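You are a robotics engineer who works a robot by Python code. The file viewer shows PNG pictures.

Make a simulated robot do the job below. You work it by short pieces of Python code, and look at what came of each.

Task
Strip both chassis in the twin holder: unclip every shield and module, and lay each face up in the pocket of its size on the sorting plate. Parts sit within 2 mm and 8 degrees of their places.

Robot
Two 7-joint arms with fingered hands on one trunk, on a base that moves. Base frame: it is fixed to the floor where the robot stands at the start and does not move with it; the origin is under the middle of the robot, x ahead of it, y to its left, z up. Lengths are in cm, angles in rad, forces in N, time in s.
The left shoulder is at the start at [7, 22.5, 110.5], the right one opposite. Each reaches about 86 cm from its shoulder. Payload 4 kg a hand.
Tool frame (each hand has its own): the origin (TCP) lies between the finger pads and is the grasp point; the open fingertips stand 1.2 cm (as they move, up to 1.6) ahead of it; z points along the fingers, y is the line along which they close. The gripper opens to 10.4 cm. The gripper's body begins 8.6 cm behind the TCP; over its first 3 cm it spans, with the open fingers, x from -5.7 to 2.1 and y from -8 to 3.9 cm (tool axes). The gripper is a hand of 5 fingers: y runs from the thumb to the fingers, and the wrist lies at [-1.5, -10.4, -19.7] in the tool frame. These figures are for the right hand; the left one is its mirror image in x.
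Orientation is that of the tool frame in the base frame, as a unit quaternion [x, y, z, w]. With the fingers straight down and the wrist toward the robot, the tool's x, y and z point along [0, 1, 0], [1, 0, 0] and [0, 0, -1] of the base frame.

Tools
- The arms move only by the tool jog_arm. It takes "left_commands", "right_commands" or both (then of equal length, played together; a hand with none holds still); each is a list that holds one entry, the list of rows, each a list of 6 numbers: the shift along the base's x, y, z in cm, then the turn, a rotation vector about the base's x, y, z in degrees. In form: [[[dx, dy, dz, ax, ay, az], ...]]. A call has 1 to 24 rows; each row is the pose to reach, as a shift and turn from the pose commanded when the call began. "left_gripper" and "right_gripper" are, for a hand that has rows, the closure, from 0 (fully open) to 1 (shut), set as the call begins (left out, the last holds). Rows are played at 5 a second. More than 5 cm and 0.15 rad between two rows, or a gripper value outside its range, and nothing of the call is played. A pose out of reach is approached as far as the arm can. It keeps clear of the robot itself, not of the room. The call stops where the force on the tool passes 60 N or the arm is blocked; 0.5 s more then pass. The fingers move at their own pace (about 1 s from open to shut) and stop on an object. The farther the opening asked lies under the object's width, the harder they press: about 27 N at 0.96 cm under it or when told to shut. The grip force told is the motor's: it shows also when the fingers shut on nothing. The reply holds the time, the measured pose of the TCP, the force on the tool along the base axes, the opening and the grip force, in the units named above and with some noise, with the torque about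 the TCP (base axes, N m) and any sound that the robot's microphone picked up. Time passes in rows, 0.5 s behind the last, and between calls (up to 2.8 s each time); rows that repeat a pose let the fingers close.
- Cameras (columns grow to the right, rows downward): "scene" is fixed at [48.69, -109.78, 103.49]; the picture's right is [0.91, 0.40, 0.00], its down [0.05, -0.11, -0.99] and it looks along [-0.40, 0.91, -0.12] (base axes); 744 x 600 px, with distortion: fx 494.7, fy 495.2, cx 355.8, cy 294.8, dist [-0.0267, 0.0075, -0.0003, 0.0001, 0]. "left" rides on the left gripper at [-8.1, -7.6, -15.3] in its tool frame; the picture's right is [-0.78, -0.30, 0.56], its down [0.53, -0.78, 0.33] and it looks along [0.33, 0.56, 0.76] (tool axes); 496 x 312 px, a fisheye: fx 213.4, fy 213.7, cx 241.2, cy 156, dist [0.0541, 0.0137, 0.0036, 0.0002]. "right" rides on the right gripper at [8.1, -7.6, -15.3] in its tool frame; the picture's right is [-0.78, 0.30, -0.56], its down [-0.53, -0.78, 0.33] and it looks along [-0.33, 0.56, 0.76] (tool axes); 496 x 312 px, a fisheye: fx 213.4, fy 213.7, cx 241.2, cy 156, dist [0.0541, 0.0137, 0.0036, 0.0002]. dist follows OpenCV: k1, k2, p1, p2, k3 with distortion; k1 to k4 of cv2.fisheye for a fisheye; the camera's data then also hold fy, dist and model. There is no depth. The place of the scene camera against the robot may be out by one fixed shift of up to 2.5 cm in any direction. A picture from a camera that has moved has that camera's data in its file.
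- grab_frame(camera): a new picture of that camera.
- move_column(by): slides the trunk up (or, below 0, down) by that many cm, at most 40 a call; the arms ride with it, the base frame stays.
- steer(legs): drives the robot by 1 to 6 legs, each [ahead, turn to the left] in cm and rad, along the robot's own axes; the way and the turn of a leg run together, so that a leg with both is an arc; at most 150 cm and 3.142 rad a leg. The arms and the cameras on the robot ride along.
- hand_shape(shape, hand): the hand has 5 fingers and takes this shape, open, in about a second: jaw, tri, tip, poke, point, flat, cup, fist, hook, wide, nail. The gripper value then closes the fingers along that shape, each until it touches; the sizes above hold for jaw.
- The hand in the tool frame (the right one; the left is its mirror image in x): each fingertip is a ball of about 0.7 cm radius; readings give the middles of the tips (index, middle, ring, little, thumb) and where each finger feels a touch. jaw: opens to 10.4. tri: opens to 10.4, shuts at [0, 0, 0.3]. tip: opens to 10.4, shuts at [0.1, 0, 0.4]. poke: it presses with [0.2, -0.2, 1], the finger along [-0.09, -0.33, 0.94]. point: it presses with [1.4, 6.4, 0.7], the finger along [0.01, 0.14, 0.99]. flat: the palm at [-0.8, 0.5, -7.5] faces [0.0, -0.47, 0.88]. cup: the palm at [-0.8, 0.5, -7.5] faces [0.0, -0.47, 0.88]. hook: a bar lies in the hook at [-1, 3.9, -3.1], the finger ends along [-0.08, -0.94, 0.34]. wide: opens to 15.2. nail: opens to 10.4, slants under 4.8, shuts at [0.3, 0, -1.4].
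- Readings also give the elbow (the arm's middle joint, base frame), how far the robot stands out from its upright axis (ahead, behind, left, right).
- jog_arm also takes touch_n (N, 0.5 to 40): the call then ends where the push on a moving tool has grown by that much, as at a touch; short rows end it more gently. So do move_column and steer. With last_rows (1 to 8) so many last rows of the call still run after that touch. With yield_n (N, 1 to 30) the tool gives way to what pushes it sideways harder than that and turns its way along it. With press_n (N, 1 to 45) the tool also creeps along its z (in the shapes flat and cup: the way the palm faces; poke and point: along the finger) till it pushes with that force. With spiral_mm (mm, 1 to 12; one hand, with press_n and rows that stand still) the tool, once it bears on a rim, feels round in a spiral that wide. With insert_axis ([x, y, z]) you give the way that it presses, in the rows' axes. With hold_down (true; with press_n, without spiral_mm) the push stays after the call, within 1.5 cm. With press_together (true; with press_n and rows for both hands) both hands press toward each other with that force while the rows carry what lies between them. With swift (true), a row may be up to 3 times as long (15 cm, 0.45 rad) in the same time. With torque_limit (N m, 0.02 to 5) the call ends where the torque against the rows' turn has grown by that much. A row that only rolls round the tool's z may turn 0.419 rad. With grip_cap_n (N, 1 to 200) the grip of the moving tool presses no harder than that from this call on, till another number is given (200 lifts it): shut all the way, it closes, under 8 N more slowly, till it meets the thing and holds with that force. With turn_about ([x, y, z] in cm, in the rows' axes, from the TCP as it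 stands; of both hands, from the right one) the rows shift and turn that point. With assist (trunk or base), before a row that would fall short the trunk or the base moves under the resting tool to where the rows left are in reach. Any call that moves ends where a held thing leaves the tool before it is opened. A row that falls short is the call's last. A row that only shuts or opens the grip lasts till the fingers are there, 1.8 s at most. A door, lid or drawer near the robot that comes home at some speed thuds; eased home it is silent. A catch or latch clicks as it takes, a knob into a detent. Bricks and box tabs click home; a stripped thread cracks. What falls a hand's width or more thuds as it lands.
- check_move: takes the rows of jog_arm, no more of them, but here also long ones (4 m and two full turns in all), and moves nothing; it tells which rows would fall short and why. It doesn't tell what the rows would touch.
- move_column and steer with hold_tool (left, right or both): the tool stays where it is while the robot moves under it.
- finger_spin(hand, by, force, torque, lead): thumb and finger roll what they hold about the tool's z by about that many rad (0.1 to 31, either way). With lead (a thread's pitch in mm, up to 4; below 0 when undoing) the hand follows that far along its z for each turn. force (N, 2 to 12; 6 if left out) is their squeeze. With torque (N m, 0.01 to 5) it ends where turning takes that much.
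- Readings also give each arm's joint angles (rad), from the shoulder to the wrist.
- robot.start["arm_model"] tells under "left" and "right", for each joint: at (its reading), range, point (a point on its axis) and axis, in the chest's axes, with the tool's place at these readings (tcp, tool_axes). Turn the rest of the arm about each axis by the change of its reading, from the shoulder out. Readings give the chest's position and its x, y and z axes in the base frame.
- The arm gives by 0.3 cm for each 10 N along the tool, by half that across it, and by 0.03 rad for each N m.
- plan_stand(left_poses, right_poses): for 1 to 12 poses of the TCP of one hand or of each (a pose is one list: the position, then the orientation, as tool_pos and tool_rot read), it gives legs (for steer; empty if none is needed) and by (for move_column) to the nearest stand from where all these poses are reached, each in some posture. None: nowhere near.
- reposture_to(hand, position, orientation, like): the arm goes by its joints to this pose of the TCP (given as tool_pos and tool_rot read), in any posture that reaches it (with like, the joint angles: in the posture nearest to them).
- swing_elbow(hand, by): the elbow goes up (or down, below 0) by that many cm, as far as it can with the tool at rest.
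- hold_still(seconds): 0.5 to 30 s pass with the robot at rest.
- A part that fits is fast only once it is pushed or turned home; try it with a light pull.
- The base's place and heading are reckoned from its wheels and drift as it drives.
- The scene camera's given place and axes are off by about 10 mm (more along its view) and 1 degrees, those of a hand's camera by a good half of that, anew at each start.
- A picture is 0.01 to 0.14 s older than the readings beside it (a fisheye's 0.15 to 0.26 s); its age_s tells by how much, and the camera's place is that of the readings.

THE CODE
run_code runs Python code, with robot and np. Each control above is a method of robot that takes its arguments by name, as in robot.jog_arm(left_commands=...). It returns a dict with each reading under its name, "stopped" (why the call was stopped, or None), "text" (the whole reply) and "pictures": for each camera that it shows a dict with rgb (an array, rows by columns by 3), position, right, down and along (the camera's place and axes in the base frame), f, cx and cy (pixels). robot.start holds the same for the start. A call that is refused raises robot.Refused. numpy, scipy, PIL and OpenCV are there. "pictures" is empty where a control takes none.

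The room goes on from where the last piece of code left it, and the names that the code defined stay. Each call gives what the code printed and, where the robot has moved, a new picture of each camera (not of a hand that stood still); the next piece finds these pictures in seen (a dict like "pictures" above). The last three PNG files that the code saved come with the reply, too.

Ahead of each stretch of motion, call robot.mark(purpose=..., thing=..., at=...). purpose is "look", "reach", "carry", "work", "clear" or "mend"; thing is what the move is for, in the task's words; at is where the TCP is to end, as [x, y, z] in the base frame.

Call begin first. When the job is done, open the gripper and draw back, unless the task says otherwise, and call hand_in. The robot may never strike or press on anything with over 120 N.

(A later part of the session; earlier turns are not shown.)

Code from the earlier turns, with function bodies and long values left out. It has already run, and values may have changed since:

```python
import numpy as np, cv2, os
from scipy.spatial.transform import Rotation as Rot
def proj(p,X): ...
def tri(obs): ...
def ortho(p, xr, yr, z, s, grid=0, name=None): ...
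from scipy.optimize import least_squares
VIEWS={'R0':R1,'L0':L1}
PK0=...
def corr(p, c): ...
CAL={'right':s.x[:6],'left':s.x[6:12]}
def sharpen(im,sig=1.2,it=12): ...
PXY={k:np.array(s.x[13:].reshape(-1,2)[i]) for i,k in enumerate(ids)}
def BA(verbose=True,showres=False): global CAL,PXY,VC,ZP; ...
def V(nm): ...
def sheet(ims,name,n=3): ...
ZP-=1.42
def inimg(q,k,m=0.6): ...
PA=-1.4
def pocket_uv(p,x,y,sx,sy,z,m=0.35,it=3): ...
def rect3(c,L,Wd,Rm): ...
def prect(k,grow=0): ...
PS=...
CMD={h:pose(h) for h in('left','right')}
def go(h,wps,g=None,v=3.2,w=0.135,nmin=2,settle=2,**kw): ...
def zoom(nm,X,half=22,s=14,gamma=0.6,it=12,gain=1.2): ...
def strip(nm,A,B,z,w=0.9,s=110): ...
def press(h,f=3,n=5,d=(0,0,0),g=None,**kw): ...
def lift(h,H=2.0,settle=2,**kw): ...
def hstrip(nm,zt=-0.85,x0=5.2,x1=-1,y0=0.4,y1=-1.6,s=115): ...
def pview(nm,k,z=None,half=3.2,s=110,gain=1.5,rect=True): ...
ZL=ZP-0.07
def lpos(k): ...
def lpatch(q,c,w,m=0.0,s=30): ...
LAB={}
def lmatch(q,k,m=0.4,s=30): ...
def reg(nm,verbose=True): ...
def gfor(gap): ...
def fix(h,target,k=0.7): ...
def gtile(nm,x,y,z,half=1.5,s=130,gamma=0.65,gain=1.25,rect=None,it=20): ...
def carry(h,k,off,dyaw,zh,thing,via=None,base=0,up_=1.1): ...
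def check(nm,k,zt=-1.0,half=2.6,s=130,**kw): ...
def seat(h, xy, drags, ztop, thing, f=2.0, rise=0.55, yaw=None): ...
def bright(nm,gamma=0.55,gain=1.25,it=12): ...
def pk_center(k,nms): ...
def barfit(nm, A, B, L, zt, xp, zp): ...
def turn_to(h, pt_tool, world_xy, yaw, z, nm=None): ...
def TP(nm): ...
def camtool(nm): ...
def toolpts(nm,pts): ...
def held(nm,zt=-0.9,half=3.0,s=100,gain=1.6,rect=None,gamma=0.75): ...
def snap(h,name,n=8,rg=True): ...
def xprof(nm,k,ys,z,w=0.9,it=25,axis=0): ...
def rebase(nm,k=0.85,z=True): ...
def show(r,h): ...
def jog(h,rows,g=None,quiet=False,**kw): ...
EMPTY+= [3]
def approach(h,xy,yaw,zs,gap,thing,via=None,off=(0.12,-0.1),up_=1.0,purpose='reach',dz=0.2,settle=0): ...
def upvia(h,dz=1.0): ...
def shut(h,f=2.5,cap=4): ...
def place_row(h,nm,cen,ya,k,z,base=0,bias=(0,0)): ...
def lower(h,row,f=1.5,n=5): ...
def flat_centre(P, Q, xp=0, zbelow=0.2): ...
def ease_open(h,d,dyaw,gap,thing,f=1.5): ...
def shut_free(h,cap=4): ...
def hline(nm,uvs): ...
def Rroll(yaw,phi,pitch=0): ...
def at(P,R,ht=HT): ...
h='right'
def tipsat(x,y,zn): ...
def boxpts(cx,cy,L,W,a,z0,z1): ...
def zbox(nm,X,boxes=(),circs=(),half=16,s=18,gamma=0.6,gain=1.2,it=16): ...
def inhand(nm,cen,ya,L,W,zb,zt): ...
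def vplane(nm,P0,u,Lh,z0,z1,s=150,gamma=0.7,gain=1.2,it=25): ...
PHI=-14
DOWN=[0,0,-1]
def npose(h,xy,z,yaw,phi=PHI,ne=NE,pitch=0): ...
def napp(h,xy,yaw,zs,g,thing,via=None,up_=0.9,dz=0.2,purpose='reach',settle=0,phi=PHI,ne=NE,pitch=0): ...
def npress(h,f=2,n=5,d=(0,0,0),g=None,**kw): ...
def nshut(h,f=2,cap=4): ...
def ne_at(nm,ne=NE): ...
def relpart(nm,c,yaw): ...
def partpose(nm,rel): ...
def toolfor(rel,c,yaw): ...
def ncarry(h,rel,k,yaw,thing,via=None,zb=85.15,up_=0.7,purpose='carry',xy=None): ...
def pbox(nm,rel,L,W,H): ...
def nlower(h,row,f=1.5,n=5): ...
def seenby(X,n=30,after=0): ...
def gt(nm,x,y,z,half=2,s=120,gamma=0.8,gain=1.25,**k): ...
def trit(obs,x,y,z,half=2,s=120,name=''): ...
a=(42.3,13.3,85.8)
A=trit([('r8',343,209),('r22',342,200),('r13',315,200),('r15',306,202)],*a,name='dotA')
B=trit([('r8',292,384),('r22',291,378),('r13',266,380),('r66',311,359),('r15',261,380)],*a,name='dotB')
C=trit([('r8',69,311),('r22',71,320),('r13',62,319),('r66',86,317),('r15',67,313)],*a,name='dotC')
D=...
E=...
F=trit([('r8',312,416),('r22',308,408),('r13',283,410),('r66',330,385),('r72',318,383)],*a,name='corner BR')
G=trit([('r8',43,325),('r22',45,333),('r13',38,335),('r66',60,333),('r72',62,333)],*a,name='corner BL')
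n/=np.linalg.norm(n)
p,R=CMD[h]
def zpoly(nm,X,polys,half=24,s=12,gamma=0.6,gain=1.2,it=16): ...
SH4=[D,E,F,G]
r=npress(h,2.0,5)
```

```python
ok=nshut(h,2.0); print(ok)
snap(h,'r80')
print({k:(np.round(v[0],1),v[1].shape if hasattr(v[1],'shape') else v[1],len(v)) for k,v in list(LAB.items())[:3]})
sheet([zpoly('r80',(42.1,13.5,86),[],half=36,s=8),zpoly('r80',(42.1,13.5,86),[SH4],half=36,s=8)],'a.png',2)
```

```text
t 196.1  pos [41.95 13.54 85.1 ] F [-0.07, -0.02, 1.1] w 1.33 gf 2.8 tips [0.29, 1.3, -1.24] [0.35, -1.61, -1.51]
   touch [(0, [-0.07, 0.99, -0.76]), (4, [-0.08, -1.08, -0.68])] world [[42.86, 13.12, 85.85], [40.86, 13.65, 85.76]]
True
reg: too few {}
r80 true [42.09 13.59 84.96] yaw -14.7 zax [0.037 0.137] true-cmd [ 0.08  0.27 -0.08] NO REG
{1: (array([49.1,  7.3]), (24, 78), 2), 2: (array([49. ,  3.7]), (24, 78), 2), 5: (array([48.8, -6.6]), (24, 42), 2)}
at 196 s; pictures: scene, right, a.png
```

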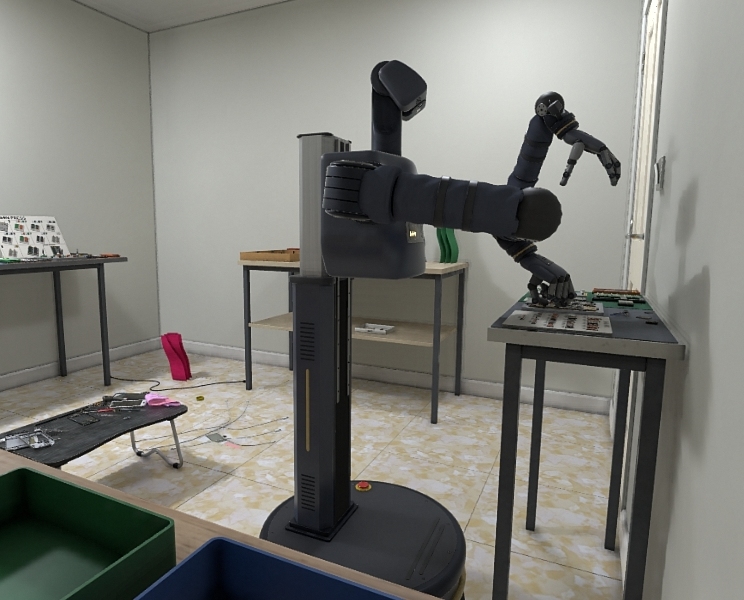

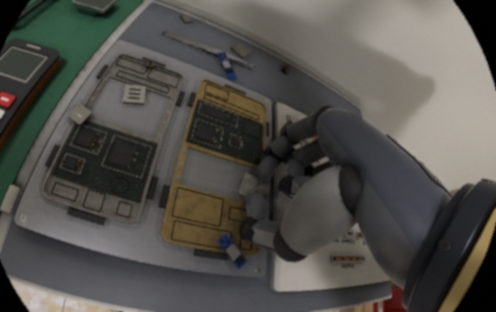

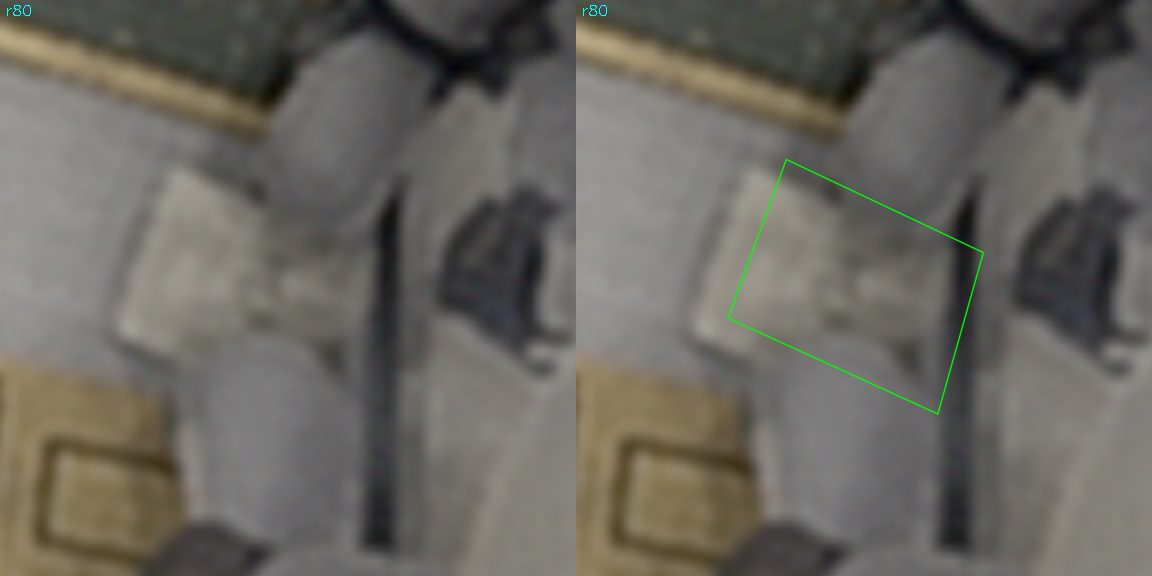

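```python
def gpatch(q,c,w,m=0,s=30):
    g=dict(q); 
    if q['rgb'].ndim==3: g['rgb']=np.sqrt(q['rgb'].astype(np.float32).mean(2))
    return ortho(g,(c[0]-w-m,c[0]+w+m+1e-6),(c[1]-w-m,c[1]+w+m+1e-6),c[2],s)
def hmatch(q,c,T,w=1.0,m=0.5,s=30,th=0.75):
    uv=proj(q,np.array([[c[0]+i*w,c[1]+j*w,c[2]] for i in(-1,1) for j in(-1,1)]))
    if not((uv[:,0].min()>1)and(uv[:,0].max()<494)and(uv[:,1].min()>1)and(uv[:,1].max()<310)and(np.hypot(uv[:,0]-248,uv[:,1]-156).max()<255)): return None
    if np.linalg.norm(np.array(c)-q['position'])>24: return None
    I=gpatch(q,c,w,m,s); sc=cv2.matchTemplate(cv2.GaussianBlur(I,(0,0),1.5),cv2.GaussianBlur(T,(0,0),1.5),cv2.TM_CCOEFF_NORMED)
    i,j=np.unravel_index(sc.argmax(),sc.shape)
    if i in(0,sc.shape[0]-1) or j in(0,sc.shape[1]-1) or sc[i,j]<th: return None
    di=(sc[i+1,j]-sc[i-1,j])/(2*(2*sc[i,j]-sc[i+1,j]-sc[i-1,j])); dj=(sc[i,j+1]-sc[i,j-1])/(2*(2*sc[i,j]-sc[i,j+1]-sc[i,j-1]))
    return np.array([m-(i+di)/s,m-(j+dj)/s,0]),sc[i,j]
P0s=[(39.6,16.0),(39.8,14.2),(38.6,18.6),(46,18.2),(46,15.6),(48,16.2),(48,18.3),(49.9,17.2),(49.4,13.9),(42.5,26.0),(42.2,22.8),(40.4,26.5),(38.6,26.0),(38.6,23.4),(49.4,22.8),(41.4,24.6)]
refs=['r7','r8','r9','r11','r12','r13','r15','r21','r22','r24','r64','r66','r68','r69','r70','r72','r73','r77','r78','r16','r32']
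HL={}
for i,c in enumerate(P0s):
    c=np.r_[c,85.85]; T=gpatch(V('r72'),c,0.9)
    obs=[];nn=[]
    for nm in refs:
        q=V(nm); m=hmatch(q,c,T,0.9,th=0.7)
        if m is not None: obs.append((q,proj(q,c+m[0]))); nn.append(nm)
    if len(obs)<3: print(i,c,'few',nn); continue
    for it in range(3):
        X,res=tri(obs); e=np.linalg.norm(res,axis=1); keep=e<max(1.0,np.median(e)*2.5)
        obs=[o for o,k in zip(obs,keep) if k]; nn=[o for o,k in zip(nn,keep) if k]
    X,res=tri(obs); print(i,X.round(2),len(obs),'med',np.median(np.linalg.norm(res,axis=1)).round(2),nn)
    HL[i]=(X,gpatch(V('r72'),X,0.9))
```

```text
0 [39.68 16.12 85.68] 17 med 1.22 ['r12', 'r13', 'r15', 'r21', 'r22', 'r24', 'r64', 'r66', 'r68', 'r69', 'r70', 'r72', 'r73', 'r77', 'r78', 'r16', 'r32']
1 [39.89 14.3  85.68] 16 med 1.3 ['r12', 'r13', 'r15', 'r21', 'r22', 'r24', 'r64', 'r66', 'r68', 'r69', 'r70', 'r72', 'r73', 'r77', 'r16', 'r32']
2 [38.68 18.76 85.66] 17 med 1.06 ['r12', 'r13', 'r15', 'r21', 'r22', 'r24', 'r64', 'r66', 'r68', 'r69', 'r70', 'r72', 'r73', 'r77', 'r78', 'r16', 'r32']
3 [46.05 18.3  85.8 ] 17 med 1.0 ['r7', 'r8', 'r9', 'r11', 'r12', 'r13', 'r15', 'r21', 'r22', 'r24', 'r64', 'r66', 'r69', 'r70', 'r72', 'r73', 'r78']
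4 [46.06 15.7  85.79] 21 med 1.12 ['r7', 'r8', 'r9', 'r11', 'r12', 'r13', 'r15', 'r21', 'r22', 'r24', 'r64', 'r66', 'r68', 'r69', 'r70', 'r72', 'r73', 'r77', 'r78', 'r16', 'r32']
5 [48.18 16.31 85.71] 19 med 1.04 ['r7', 'r8', 'r9', 'r11', 'r12', 'r13', 'r15', 'r21', 'r22', 'r24', 'r64', 'r66', 'r68', 'r69', 'r70', 'r72', 'r73', 'r77', 'r78']
6 [48.19 18.47 85.74] 16 med 1.45 ['r7', 'r8', 'r9', 'r11', 'r12', 'r13', 'r15', 'r21', 'r22', 'r24', 'r64', 'r66', 'r68', 'r70', 'r72', 'r78']
7 [50.1  17.36 85.68] 16 med 0.71 ['r7', 'r8', 'r9', 'r11', 'r12', 'r13', 'r15', 'r21', 'r22', 'r24', 'r64', 'r66', 'r68', 'r70', 'r72', 'r78']
8 [49.57 13.97 85.67] 21 med 0.89 ['r7', 'r8', 'r9', 'r11', 'r12', 'r13', 'r15', 'r21', 'r22', 'r24', 'r64', 'r66', 'r68', 'r69', 'r70', 'r72', 'r73', 'r77', 'r78', 'r16', 'r32']
9 [42.54 26.1  85.86] 9 med 1.06 ['r12', 'r13', 'r15', 'r64', 'r66', 'r68', 'r70', 'r72', 'r78']
10 [42.24 22.89 85.85] 9 med 0.9 ['r12', 'r13', 'r15', 'r64', 'r66', 'r68', 'r70', 'r72', 'r78']
11 [40.42 26.62 85.85] 5 med 1.0 ['r12', 'r13', 'r70', 'r72', 'r78']
12 [38.68 26.32 85.68] 5 med 1.22 ['r12', 'r13', 'r70', 'r72', 'r78']
13 [38.69 23.65 85.64] 10 med 1.16 ['r12', 'r13', 'r15', 'r64', 'r66', 'r68', 'r70', 'r72', 'r73', 'r78']
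14 [49.6  23.01 85.69] 16 med 0.76 ['r7', 'r8', 'r9', 'r11', 'r12', 'r13', 'r15', 'r21', 'r22', 'r24', 'r64', 'r66', 'r68', 'r70', 'r72', 'r78']
15 [41.43 24.67 85.87] 9 med 1.06 ['r12', 'r13', 'r15', 'r64', 'r66', 'r68', 'r70', 'r72', 'r78']
at 196 s; pictures: none, as the robot has not moved
```

```python
def plate_obs(nm):
    q=V(nm); X=[];U=[]
    for k in LAB:
        m=lmatch(q,k)
        if m is not None: X.append(np.r_[LAB[k][0],ZL]); U.append(proj(q,np.r_[LAB[k][0]+m[0],ZL]))
    for k in EMPTY:
        if k==11 and int(nm[1:])<73: continue
        if not inimg(q,k,0.3): continue
        try: uv,xy,fr=pocket_uv(q,*PXY[k],*PK0[k][2:],ZP,it=3)
        except Exception: continue
        ar=fr*PK0[k][2]*PK0[k][3]/(PS[k][0]*PS[k][1])
        if np.isfinite(ar) and 0.8<ar<1.15 and np.abs(np.array(xy)-PXY[k]).max()<.35: X.append(np.r_[PXY[k],ZP]); U.append(uv)
    return X,U
def hold_obs(nm):
    q=V(nm); I=[];U=[]
    for i,(X,T) in HL.items():
        m=hmatch(q,X,T,0.9,th=0.72)
        if m is not None: I.append(i); U.append(proj(q,X+m[0]))
    return I,U
refs2=refs+['r79','r80']
OB={nm:(plate_obs(nm),hold_obs(nm)) for nm in refs2}
ids=list(HL)
def unpack(x): return x[:3*len(ids)].reshape(-1,3),x[3*len(ids):].reshape(-1,6)
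def resid(x,split=False):
    HX,vs=unpack(x); out=[];pr=[]
    for nm,v in zip(refs2,vs):
        c=CAL['right'].copy(); c[:6]+=v; q=corr(VIEWS[nm],c); (PX,PU),(I,U)=OB[nm]
        X=np.array(list(PX)+[HX[ids.index(i)] for i in I]); UU=np.array(list(PU)+list(U))
        out.append(((proj(q,X)-UU)/.3).ravel()); pr.append(np.r_[v[:3]/.1,v[3:]/.003])
    return (out,pr) if split else np.concatenate(out+pr)
x0=np.r_[np.array([HL[i][0] for i in ids]).ravel(),np.array([VC.get(nm,np.zeros(6)) for nm in refs2]).ravel()]
sol=least_squares(resid,x0,loss='soft_l1',x_scale=np.r_[[.1]*(3*len(ids)),[.1,.1,.1,.003,.003,.003]*len(refs2)])
HX,vs=unpack(sol.x); o,_=resid(sol.x,True)
for nm,v,e in zip(refs2,vs,o): print(nm,len(OB[nm][0][0]),len(OB[nm][1][0]),'med px %.2f'%(np.median(np.linalg.norm(e.reshape(-1,2),axis=1))*.3),(VIEWS[nm]['tool'][1]@v[:3]).round(2),v[3:].round(4), 'd',(VIEWS[nm]['tool'][1]@(v-VC.get(nm,np.zeros(6)))[:3]).round(2))
print(HX.round(2))
```

```text
r7 9 7 med px 0.27 [-0.01 -0.02  0.03] [-0.0013  0.0026  0.0002] d [-0.04 -0.04  0.05]
r8 9 7 med px 0.28 [-0.03 -0.    0.02] [-0.0006  0.0001  0.001 ] d [-0.03  0.    0.02]
r9 11 7 med px 0.19 [-0.01 -0.01  0.01] [-0.0009 -0.0004 -0.0005] d [-0.02 -0.01 -0.  ]
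r11 10 7 med px 0.16 [ 0.   -0.07 -0.02] [-0.0028  0.0018 -0.0009] d [-0.05 -0.05  0.01]
r12 5 16 med px 0.27 [-0.01 -0.08 -0.04] [-0.0007  0.0009  0.0002] d [ 0.03 -0.04 -0.06]
r13 5 16 med px 0.22 [ 0.03 -0.02 -0.15] [-0.     -0.0003  0.0013] d [ 0.04 -0.03 -0.11]
r15 10 14 med px 0.42 [-0.03  0.03 -0.01] [-0.0004  0.0006  0.002 ] d [-0.02  0.   -0.04]
r21 9 10 med px 0.25 [-0.03 -0.09  0.05] [-0.0013  0.0003 -0.0013] d [-0.   -0.05  0.02]
r22 9 10 med px 0.29 [0.11 0.04 0.08] [-0.0014  0.0006 -0.0011] d [ 0.02 -0.02  0.04]
r24 9 10 med px 0.22 [-0.09 -0.11  0.05] [ 0.0001  0.0005 -0.0016] d [ 0.   -0.04  0.03]
r64 5 14 med px 0.21 [0.09 0.08 0.07] [ 0.0022 -0.0013  0.0008] d [0.01 0.12 0.04]
r66 5 14 med px 0.23 [0.07 0.05 0.1 ] [ 0.0031 -0.0017  0.0009] d [0.02 0.13 0.04]
r68 6 13 med px 0.21 [0.14 0.02 0.17] [ 0.0029 -0.0035  0.0006] d [0.03 0.13 0.06]
r69 15 7 med px 0.44 [-0.05 -0.1   0.22] [0.0015 0.0015 0.0037] d [-0.09  0.04  0.21]
r70 6 16 med px 0.17 [-0.01  0.07  0.12] [ 0.0022 -0.0025  0.0008] d [-0.01  0.12  0.08]
r72 5 16 med px 0.15 [0.07 0.06 0.11] [ 0.0026 -0.0021  0.0001] d [0.02 0.12 0.07]
r73 16 5 med px 0.35 [-0.05 -0.11  0.2 ] [ 0.0043 -0.0004 -0.0035] d [-0.04 -0.    0.19]
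r77 16 4 med px 0.37 [-0.02 -0.14  0.04] [ 0.0066 -0.0005 -0.0002] d [-0.01  0.02  0.16]
r78 2 15 med px 0.18 [0.08 0.04 0.05] [ 0.0027 -0.0049  0.0001] d [ 0.06  0.06 -0.01]
r16 18 4 med px 0.18 [-0.03 -0.09  0.06] [-0.0006 -0.0015  0.0006] d [ 0.01 -0.01 -0.02]
r32 14 4 med px 0.15 [ 0.11  0.08 -0.05] [-0.0027 -0.0009 -0.0014] d [ 0.02 -0.02 -0.08]
r79 1 15 med px 0.22 [ 0.02 -0.13  0.09] [-0.0006 -0.002  -0.0029] d [ 0.02 -0.13  0.09]
r80 0 14 med px 0.16 [ 0.03 -0.09  0.08] [ 0.0001 -0.0044 -0.0015] d [ 0.03 -0.09  0.08]
[[39.72 16.24 85.64]
 [39.93 14.43 85.63]
 [38.72 18.89 85.62]
 [46.05 18.43 85.84]
 [46.04 15.82 85.82]
 [48.18 16.39 85.77]
 [48.25 18.55 85.75]
 [50.11 17.46 85.68]
 [49.51 14.03 85.73]
 [42.64 26.35 85.74]
 [42.33 23.09 85.75]
 [40.49 26.81 85.77]
 [38.74 26.55 85.58]
 [38.73 23.81 85.59]
 [49.64 23.1  85.68]
 [41.5  24.85 85.81]]
at 196 s; pictures: none, as the robot has not moved
```

```python
old=V('r72')
newT={}
for nm,v in zip(refs2,vs):
    if nm not in('r69','r73','r77'): VC[nm]=v
for i,X in zip(ids,HX):
    # template from the most vertical of a few good views, centred on the landmark
    best=None
    for nm in ['r72','r78','r22','r8','r13']:
        I,U=OB[nm][1]
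        if i not in I: continue
        q=V(nm); d=X-q['position']; sc=np.linalg.norm(d)/(-d[2]/np.linalg.norm(d))
        if best is None or sc<best[0]: best=(sc,nm)
    HL[i]=(X.copy(),gpatch(V(best[1]),X,0.9))
def reg(nm,verbose=True):
    VC.pop(nm,None); p=VIEWS[nm]
    X,U=plate_obs(nm) if nm[0]=='r' else plate_obs_l(nm); n0=len(X); w=[1]*n0
    if n0<9:
        I,U2=hold_obs(nm); X=X+[HL[i][0] for i in I]; U=U+U2; w+=[1]*len(I)
    if len(X)<2: print('reg: too few'); return
    X=np.array(X);U=np.array(U); W=np.ones((len(X),1))
    def e(v): c=CAL[p['hand']].copy(); c[:6]+=v; return proj(corr(p,c),X)-U
    v=np.zeros(6)
    for it in range(4):
        v=least_squares(lambda v:np.r_[(e(v)*W/.25).ravel(),v[:3]/.08,v[3:]/.002],v).x; W=1/np.sqrt(1+(np.linalg.norm(e(v),axis=1,keepdims=True)/.4)**2)
    VC[nm]=v
    print('reg',nm,'plate',n0,'holder',len(X)-n0,'med px',np.median(np.linalg.norm(e(v),axis=1)).round(2))
reg('r80'); print(TP('r80')[0], ne_at('r80'))
sheet([held('r80',-0.95,half=2,s=140)],'a.png',1)
pp,R=TP('r80')
# assume the shield lies along the nail edges, centred as seen
Rl=Rroll(-15,PHI)
rel=(np.array([0.2,-0.1,-0.72]), Rl.T@Rot.from_euler('z',-15,degrees=True).as_matrix())
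rebase('r80',z=False)
p,R=CMD[h]
r=ncarry(h,rel,4,PA,'shield',via=[(p+[0,0,1.0],R,0.5),(p+[2,-4,1.3],R)],zb=85.25)
snap(h,'r81')
b=pbox('r81',rel,1.8,2.17,0.27); print(np.round(b,2))
pk=(*PXY[4],*PS[4],PA,84.79,84.92)
sheet([zbox('r81',(*PXY[4],85.1),half=30,s=10),zbox('r81',(*PXY[4],85.1),[b,pk],half=30,s=10)],'b.png',2)
```

```text
reg r80 plate 0 holder 14 med px 0.24
[42.11524612 13.4314912  85.07767657] [42.11 13.42 85.87]
t 198.7  pos [50.57 -3.77 84.51] F [0.25, 0.04, -0.06] w 1.33 gf 3.0 tips [0.29, 1.3, -1.24] [0.22, -1.65, -1.46]
   touch [(0, [-0.07, 0.89, -0.8]), (4, [-0.08, -0.99, -0.72])] world [[51.45, -4.06, 85.27], [49.57, -3.99, 85.19]]
reg r81 plate 21 holder 0 med px 0.33
r81 true [50.54 -3.79 84.54] yaw -1.8 zax [0.011 0.24 ] true-cmd [-0.03 -0.13  0.03] reg
[50.44 -3.76  1.8   2.17 -1.8  85.28 85.55]
at 199 s; pictures: scene, right, a.png, b.png
```

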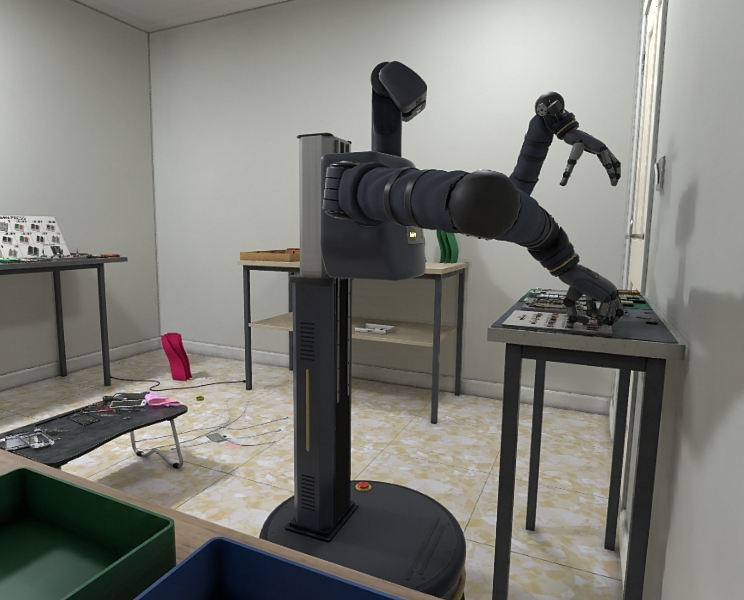

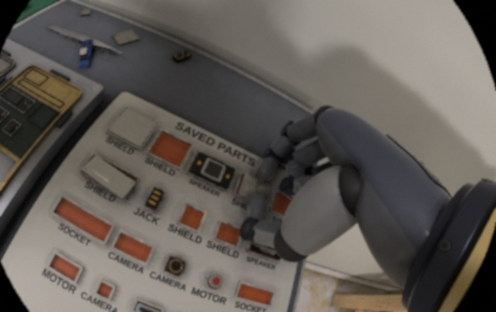

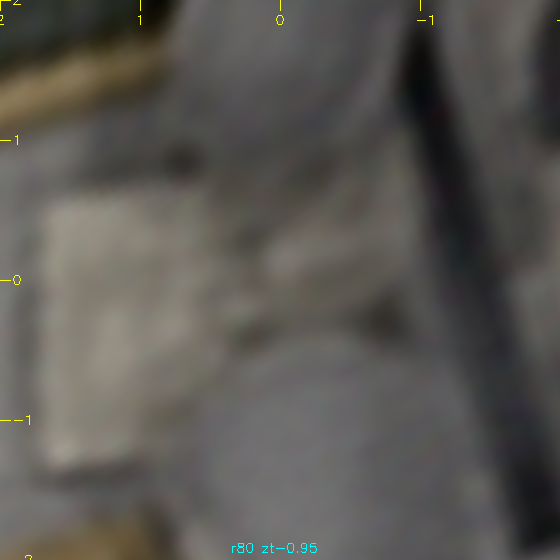

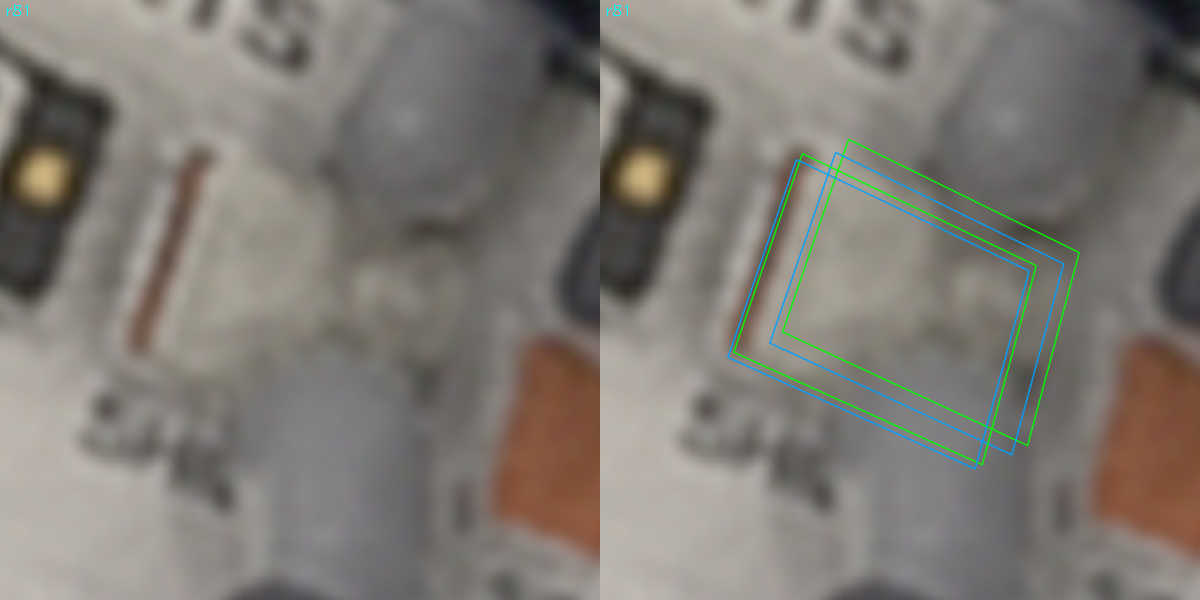

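```python
def enh(nm,X,half=30,s=10,lo=None,hi=None,it=12):
    q=V(nm); uv=proj(q,np.array(X,float)); im=sharpen(q['rgb'],1.0,it).astype(np.float32)
    t=(np.arange(2*half*s)+.5)/s-half; U,W=np.meshgrid(uv[0]+t,uv[1]+t)
    im=cv2.remap(im,U.astype(np.float32),W.astype(np.float32),cv2.INTER_CUBIC)
    lab=cv2.cvtColor(np.clip(im/255,0,1),cv2.COLOR_RGB2LAB); c=lab[half*s//2:3*half*s//2,half*s//2:3*half*s//2]
    lo=np.percentile(c[...,0],3) if lo is None else lo; hi=np.percentile(c[...,0],99.5) if hi is None else hi
    lab[...,0]=np.clip((lab[...,0]-lo)/(hi-lo),0,1)*85+8
    for k in(1,2): lab[...,k]=np.clip((lab[...,k]-np.median(c[...,k]))*4,-60,60)
    return (np.clip(cv2.cvtColor(lab,cv2.COLOR_LAB2RGB),0,1)*255).astype(np.uint8)
def ebox(nm,X,boxes=(),half=30,s=10,**k):
    im=enh(nm,X,half,s,**k); q=V(nm); uv0=proj(q,np.array(X,float))
    f=lambda P:((proj(q,np.array(P,float))-uv0+half)*s*16).astype(np.int32)
    for b in boxes:
        lo,hi=boxpts(*b)
        cv2.polylines(im,[np.array([f(p) for p in hi])],True,(0,255,0),1,cv2.LINE_AA,4)
        cv2.polylines(im,[np.array([f(p) for p in lo])],True,(0,160,255),1,cv2.LINE_AA,4)
    return im
b2=(50.37,-3.64,1.8,2.17,-1.8,85.18,85.45)
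sheet([ebox('r81',(*PXY[4],85.1)),ebox('r81',(*PXY[4],85.1),[b2])],'a.png',2)
```

```text
at 199 s; pictures: a.png
```

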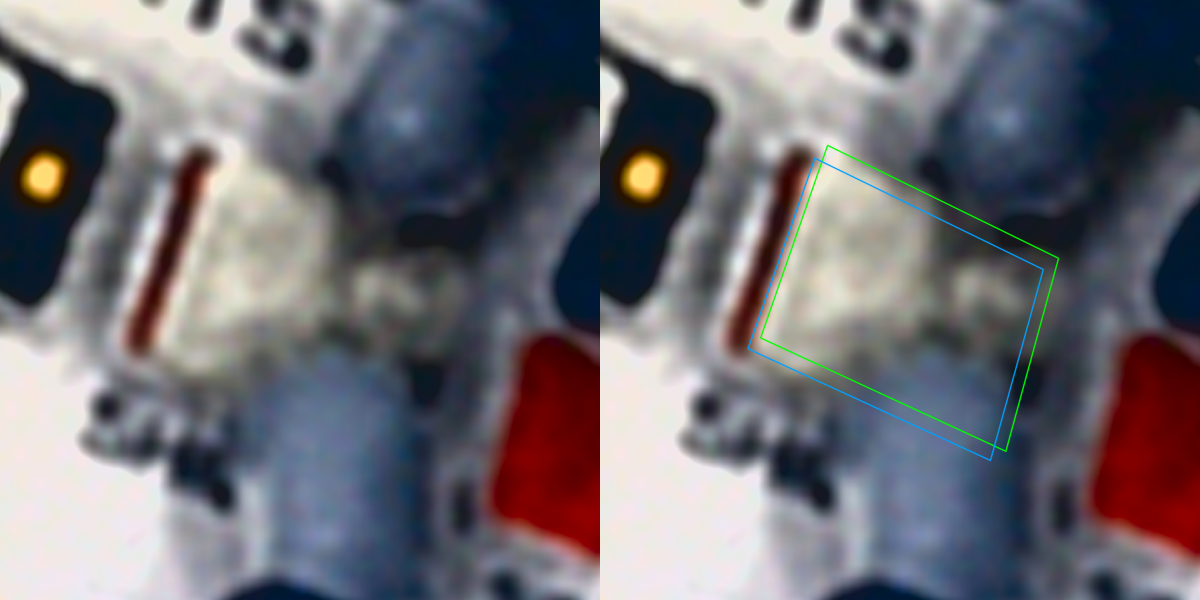

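```python
rel=relpart('r81',(50.37,-3.64,85.18),-1.8)
r=nlower(h,[0.11,0.0,-0.3,0,0,0.4],f=2.0)
snap(h,'r82'); print(ne_at('r82'), np.round(pbox('r82',rel,1.8,2.17,0.27),2))
b=(*PXY[4],1.8,2.17,PA,84.79,85.06)
sheet([ebox('r82',(*PXY[4],85.1)),ebox('r82',(*PXY[4],85.1),[b])],'a.png',2)
```

```text
t 200.8  pos [50.69 -3.5  84.14] F [-0.33, 0.11, 2.12] w 1.34 gf 2.8 tips [0.29, 1.3, -1.24] [0.22, -1.65, -1.46]
   touch [(0, [-0.09, 0.86, -0.86]), (4, [-0.15, -1.02, -0.77])] world [[51.54, -3.81, 84.96], [49.66, -3.81, 84.84]]
reg r82 plate 18 holder 0 med px 0.25
r82 true [50.57 -3.84 84.34] yaw -1.4 zax [0.009 0.238] true-cmd [-0.11 -0.18  0.26] reg
[50.56 -3.93 85.13] [50.4  -3.69  1.8   2.17 -1.38 84.98 85.25]
at 201 s; pictures: scene, a.png
```

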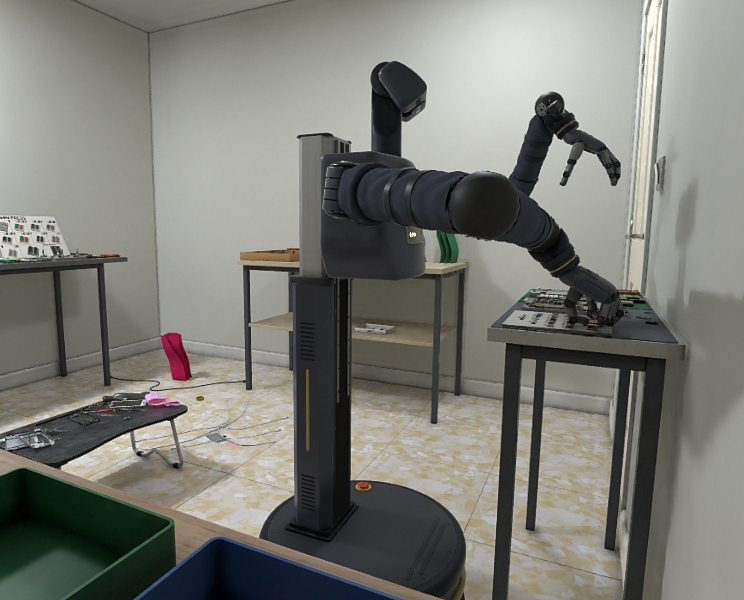

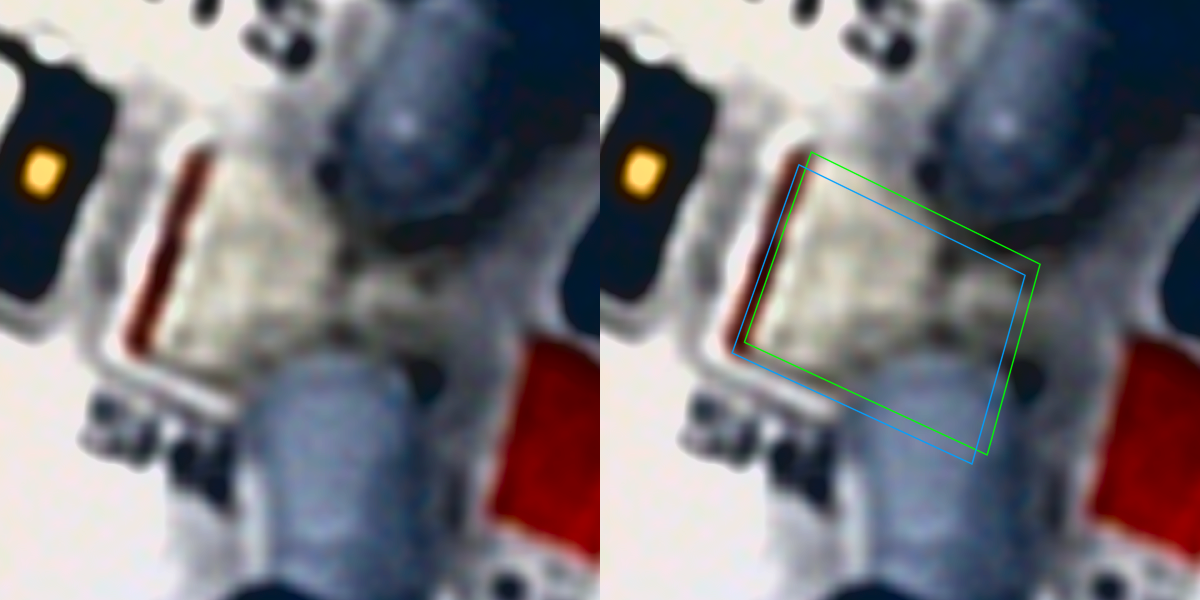

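```python
robot.mark(purpose='work',thing='shield',at=[50.62,-3.7,84.2])
row=np.array([0.0,0.12,0,0,0,0])
r=jog(h,[row*.5]+[row]*4,press_n=2.0,insert_axis=DOWN)
snap(h,'r83'); print(ne_at('r83'), np.round(pbox('r83',rel,1.8,2.17,0.27),2))
sheet([ebox('r83',(*PXY[4],85.1)),ebox('r83',(*PXY[4],85.1),[b])],'a.png',2)
```

```text
t 202.0  pos [50.64 -3.54 84.2 ] F [-0.25, -0.3, 1.92] w 1.31 gf 3.7 tips [0.29, 1.3, -1.24] [0.24, -1.61, -1.48]
   touch [(0, [-0.13, 0.91, -0.81]), (4, [0.0, -1.0, -0.79])] world [[51.54, -3.88, 84.96], [49.63, -3.71, 84.96]]
reg r83 plate 18 holder 0 med px 0.26
r83 true [50.57 -3.67 84.36] yaw -1.3 zax [0.008 0.238] true-cmd [-0.11 -0.13  0.22] reg
[50.57 -3.76 85.15] [50.4  -3.52  1.8   2.17 -1.32 85.   85.27]
at 202 s; pictures: scene, a.png
```

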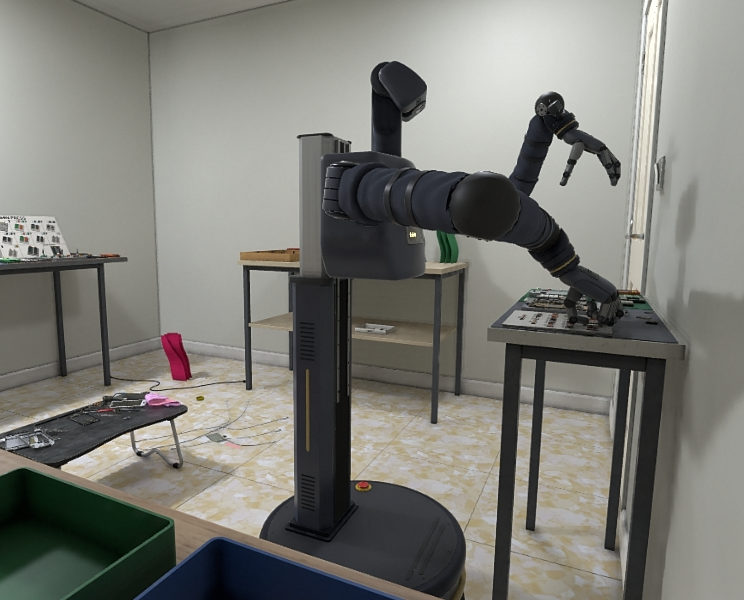

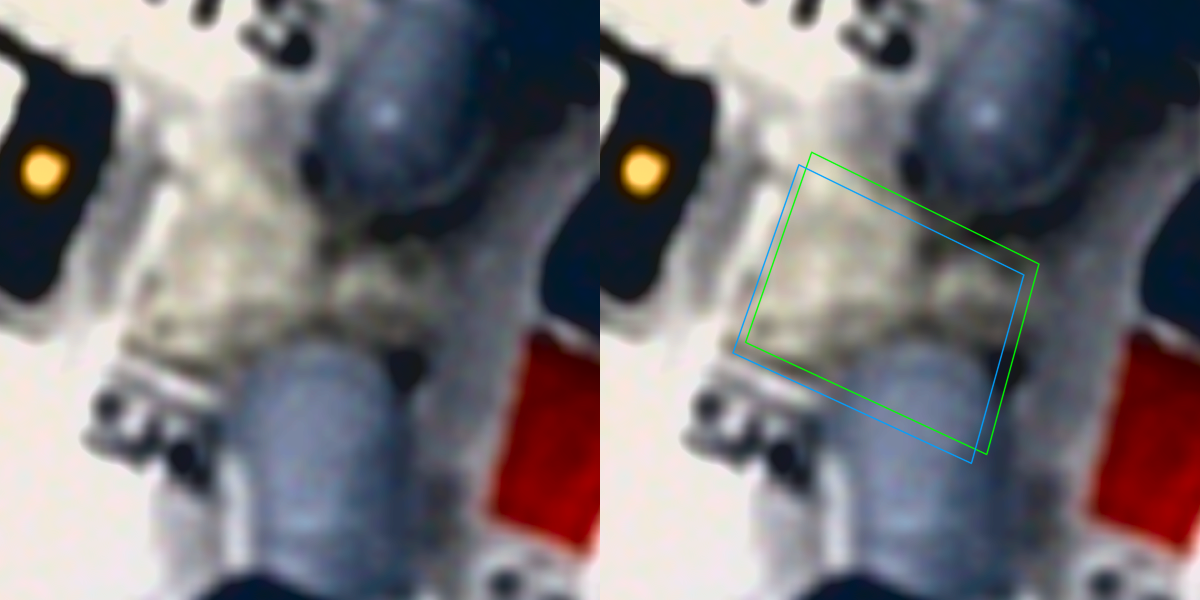

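```python
def nopen(h,g,thing,up=0.4):
    robot.mark(purpose='clear',thing=thing,at=[float(x) for x in CMD[h][0]+[0,0,up]])
    return jog(h,[[0,0,0,0,0,0],[0,0,0.05,0,0,0],[0,0,up*.7,0,0,0],[0,0,up,0,0,0],[0,0,up,0,0,0]],g=g)
jog(h,[[0,-0.04,0,0,0,0]],quiet=True) if 0 else None
r=nopen(h,gfor(2.8),'shield',0.6)
snap(h,'r84')
sheet([ebox('r84',(*PXY[4],85.1)),ebox('r84',(*PXY[4],85.1),[b])],'a.png',2)
sheet([gtile('r84',*PXY[4],85.06,half=2,s=140,gamma=.9,gain=1.4,rect=[prect(4)])],'b.png',1)
```

```text
t 203.9  pos [50.73 -3.43 84.81] F [-0.3, -0.1, -0.9] w 2.41 gf 0.0 tips [0.19, 1.87, -1.32] [0.19, -1.97, -1.5]
reg r84 plate 19 holder 0 med px 0.32
r84 true [50.6  -3.65 84.86] yaw -1.4 zax [0.007 0.237] true-cmd [-0.08 -0.11  0.12] reg
at 204 s; pictures: scene, right, a.png, b.png
```

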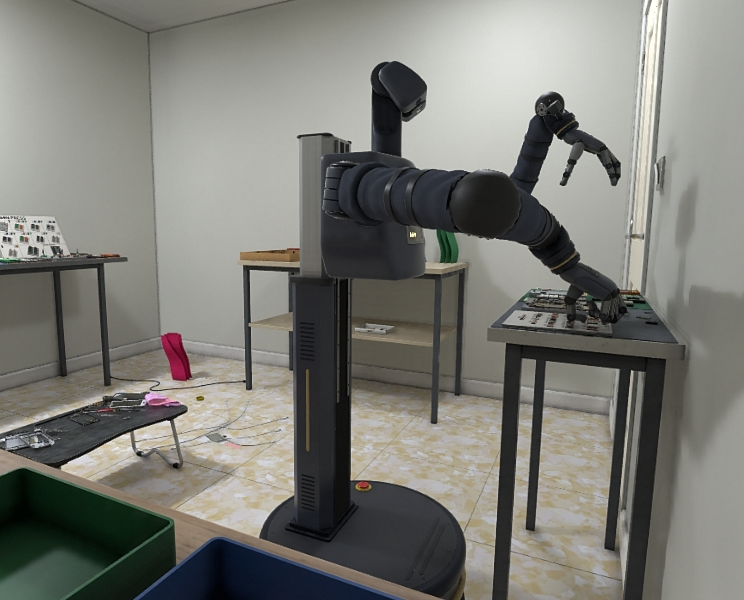

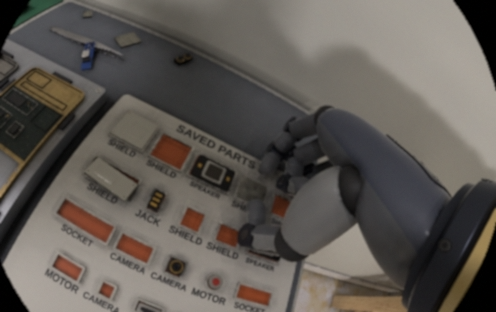

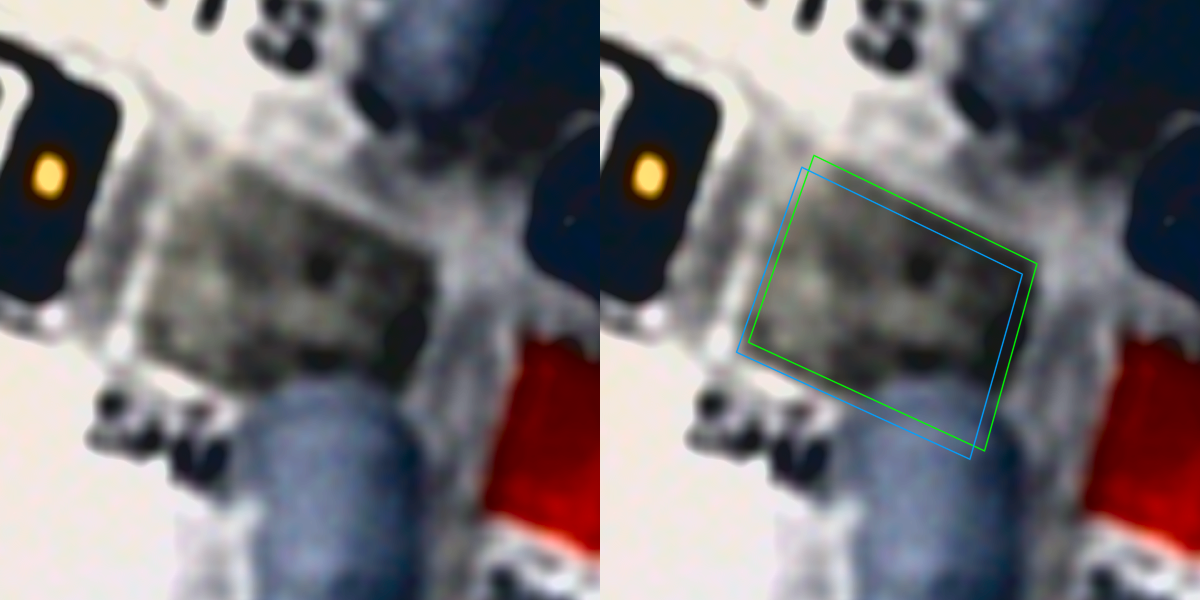

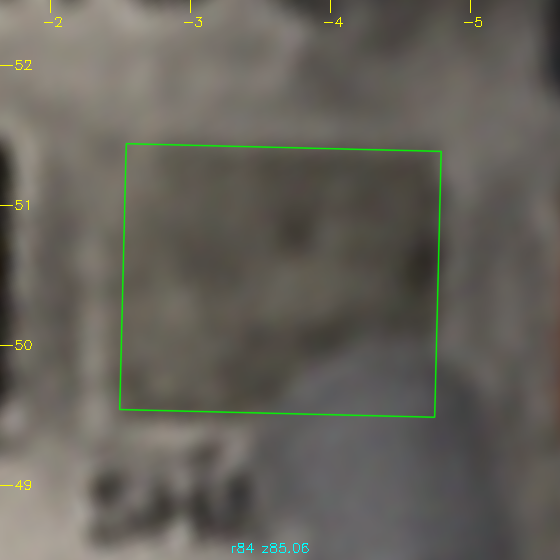

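```python
nms=['r13','r22','r66','r72','r15','r69']
sheet([gt(nm,37.1,15.1,86.0) for nm in nms],'a.png',3)
for nm in nms: print(nm,V(nm)['position'].round(1))
```

```text
r13 [40.3  9.4 98.3]
r22 [39.5 15.  98. ]
r66 [35.3 15.9 98.1]
r72 [34.7 12.  99.7]
r15 [42.2  6.6 99.6]
r69 [32.   8.8 98.4]
at 204 s; pictures: a.png
```

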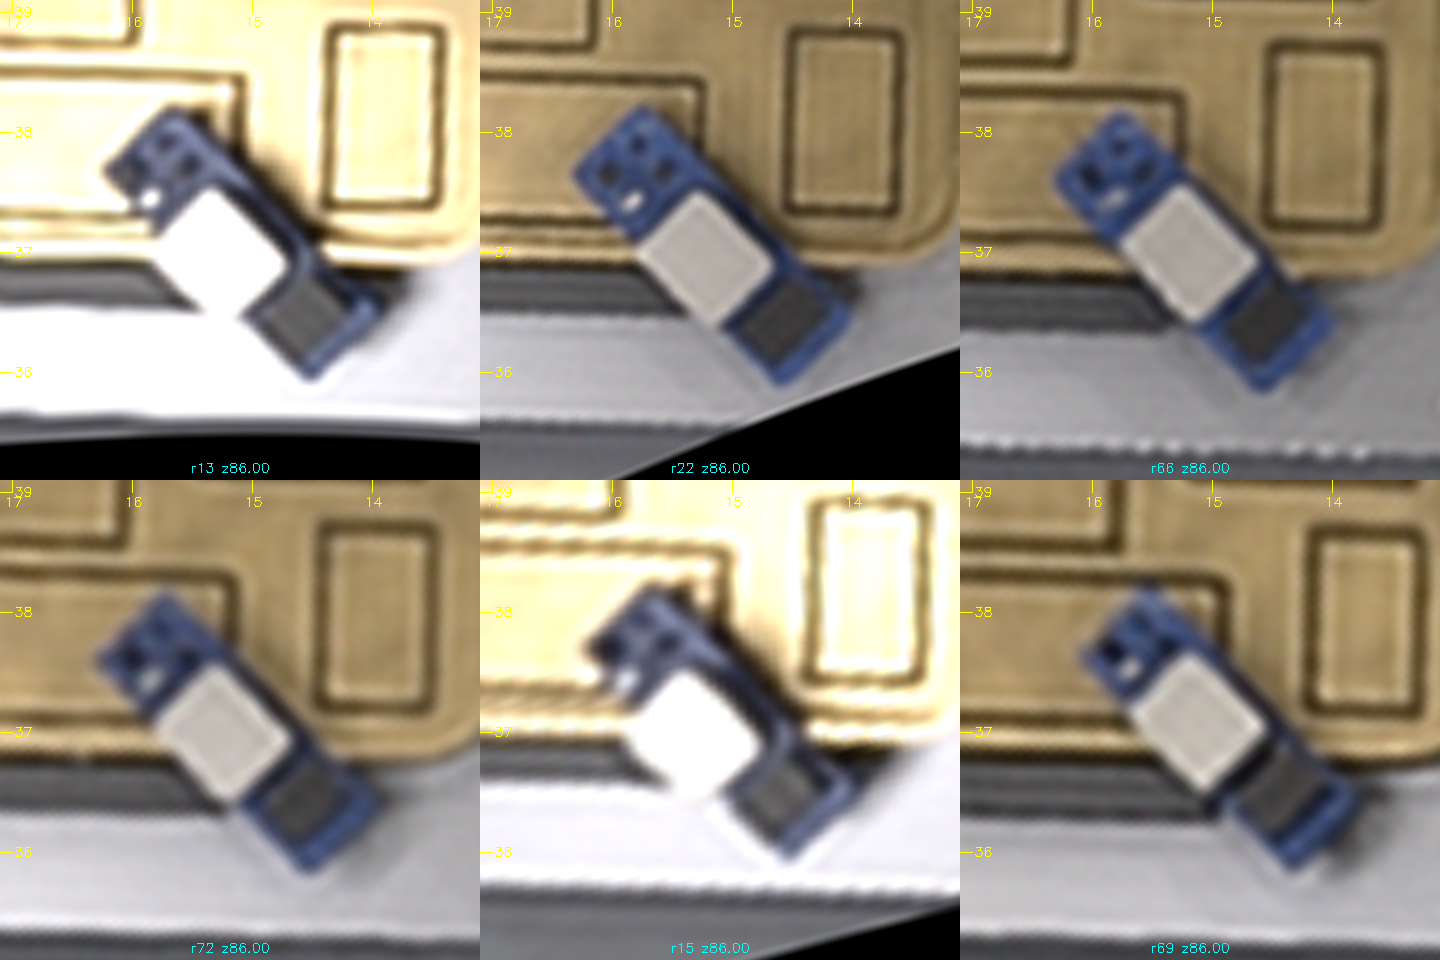

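```python
EMPTY.remove(4)
a=(37.1,15.1,86.0)
C1=trit([('r13',172,105),('r22',162,103),('r66',162,108),('r72',167,110),('r15',172,100)],*a,name='C1')
C2=trit([('r13',104,170),('r22',90,172),('r66',90,178),('r72',93,177),('r15',103,168)],*a,name='C2')
C3=trit([('r13',310,381),('r22',303,387),('r66',303,394),('r72',311,394),('r15',310,380)],*a,name='C3')
C4=trit([('r13',380,305),('r22',373,315),('r66',376,322),('r72',380,322),('r15',378,305)],*a,name='C4')
M1=trit([('r13',212,187),('r22',220,190),('r66',222,183),('r72',215,183),('r15',205,190)],*a,name='M top')
M2=trit([('r13',288,265),('r22',295,268),('r66',298,260),('r72',292,262),('r15',283,268)],*a,name='M right')
trit([('r13',165,143),('r22',160,145),('r66',160,148),('r72',162,150),('r15',162,140)],*a,name='dot')
trit([('r13',240,76),('r22',220,80),('r66',222,95),('r72',235,95),('r15',248,68)],*a,name='seat corner')
trit([('r13',330,207),('r22',310,212),('r66',307,226),('r72',320,228),('r15',330,200)],*a,name='seat corner2')
print(np.linalg.norm(C1-C4),np.linalg.norm(C2-C3),np.linalg.norm(C1-C2),np.linalg.norm(C3-C4),(C1+C2+C3+C4)/4)
d=(C1+C2-C3-C4); print(np.degrees(np.arctan2(d[1],d[0])), d/np.linalg.norm(d))
seenby((37.1,15.1,86),60)
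```

```text
Traceback (most recent call last):
  File "code137", line 2, in <module>
    EMPTY.remove(4)
    ~~~~~~~~~~~~^^^
ValueError: list.remove(x): x not in list
at 204 s; pictures: none, as the robot has not moved
```

```python
a=(37.1,15.1,86.0)
C1=trit([('r13',172,105),('r22',162,103),('r66',162,108),('r72',167,110),('r15',172,100)],*a,name='C1')
C2=trit([('r13',104,170),('r22',90,172),('r66',90,178),('r72',93,177),('r15',103,168)],*a,name='C2')
C3=trit([('r13',310,381),('r22',303,387),('r66',303,394),('r72',311,394),('r15',310,380)],*a,name='C3')
C4=trit([('r13',380,305),('r22',373,315),('r66',376,322),('r72',380,322),('r15',378,305)],*a,name='C4')
M1=trit([('r13',212,187),('r22',220,190),('r66',222,183),('r72',215,183),('r15',205,190)],*a,name='M top')
M2=trit([('r13',288,265),('r22',295,268),('r66',298,260),('r72',292,262),('r15',283,268)],*a,name='M right')
trit([('r13',165,143),('r22',160,145),('r66',160,148),('r72',162,150),('r15',162,140)],*a,name='dot')
trit([('r13',240,76),('r22',220,80),('r66',222,95),('r72',235,95),('r15',248,68)],*a,name='seat corner')
trit([('r13',330,207),('r22',310,212),('r66',307,226),('r72',320,228),('r15',330,200)],*a,name='seat corner2')
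print(np.linalg.norm(C1-C4),np.linalg.norm(C2-C3),np.linalg.norm(C1-C2),np.linalg.norm(C3-C4),(C1+C2+C3+C4)/4)
d=(C1+C2-C3-C4); print(np.degrees(np.arctan2(d[1],d[0])), d/np.linalg.norm(d))
sheet([zoom(nm,(37.1,15.1,86),half=26,s=8,gamma=.8) for nm in ['r78','r80','r73','r77','r56','r60','r31','r17']],'a.png',4)
```

```text
C1 [38.22 15.75 85.87] res 0.3
C2 [37.65 16.36 85.84] res 0.5
C3 [35.85 14.57 85.86] res 0.5
C4 [36.46 13.98 85.86] res 0.9
M top [37.56 15.27 86.16] res 0.4
M right [36.91 14.64 86.15] res 0.4
dot [37.89 15.77 85.93] res 0.4
seat corner [38.41 15.25 85.64] res 0.5
seat corner2 [37.28 14.51 85.66] res 0.6
2.4930564950009844 2.539720354100568 0.8383929002080364 0.8554765173864958 [37.04507023 15.16181405 85.8587576 ]
44.99343492825492 [ 0.70718664  0.7070246  -0.00180793]
at 204 s; pictures: a.png
```

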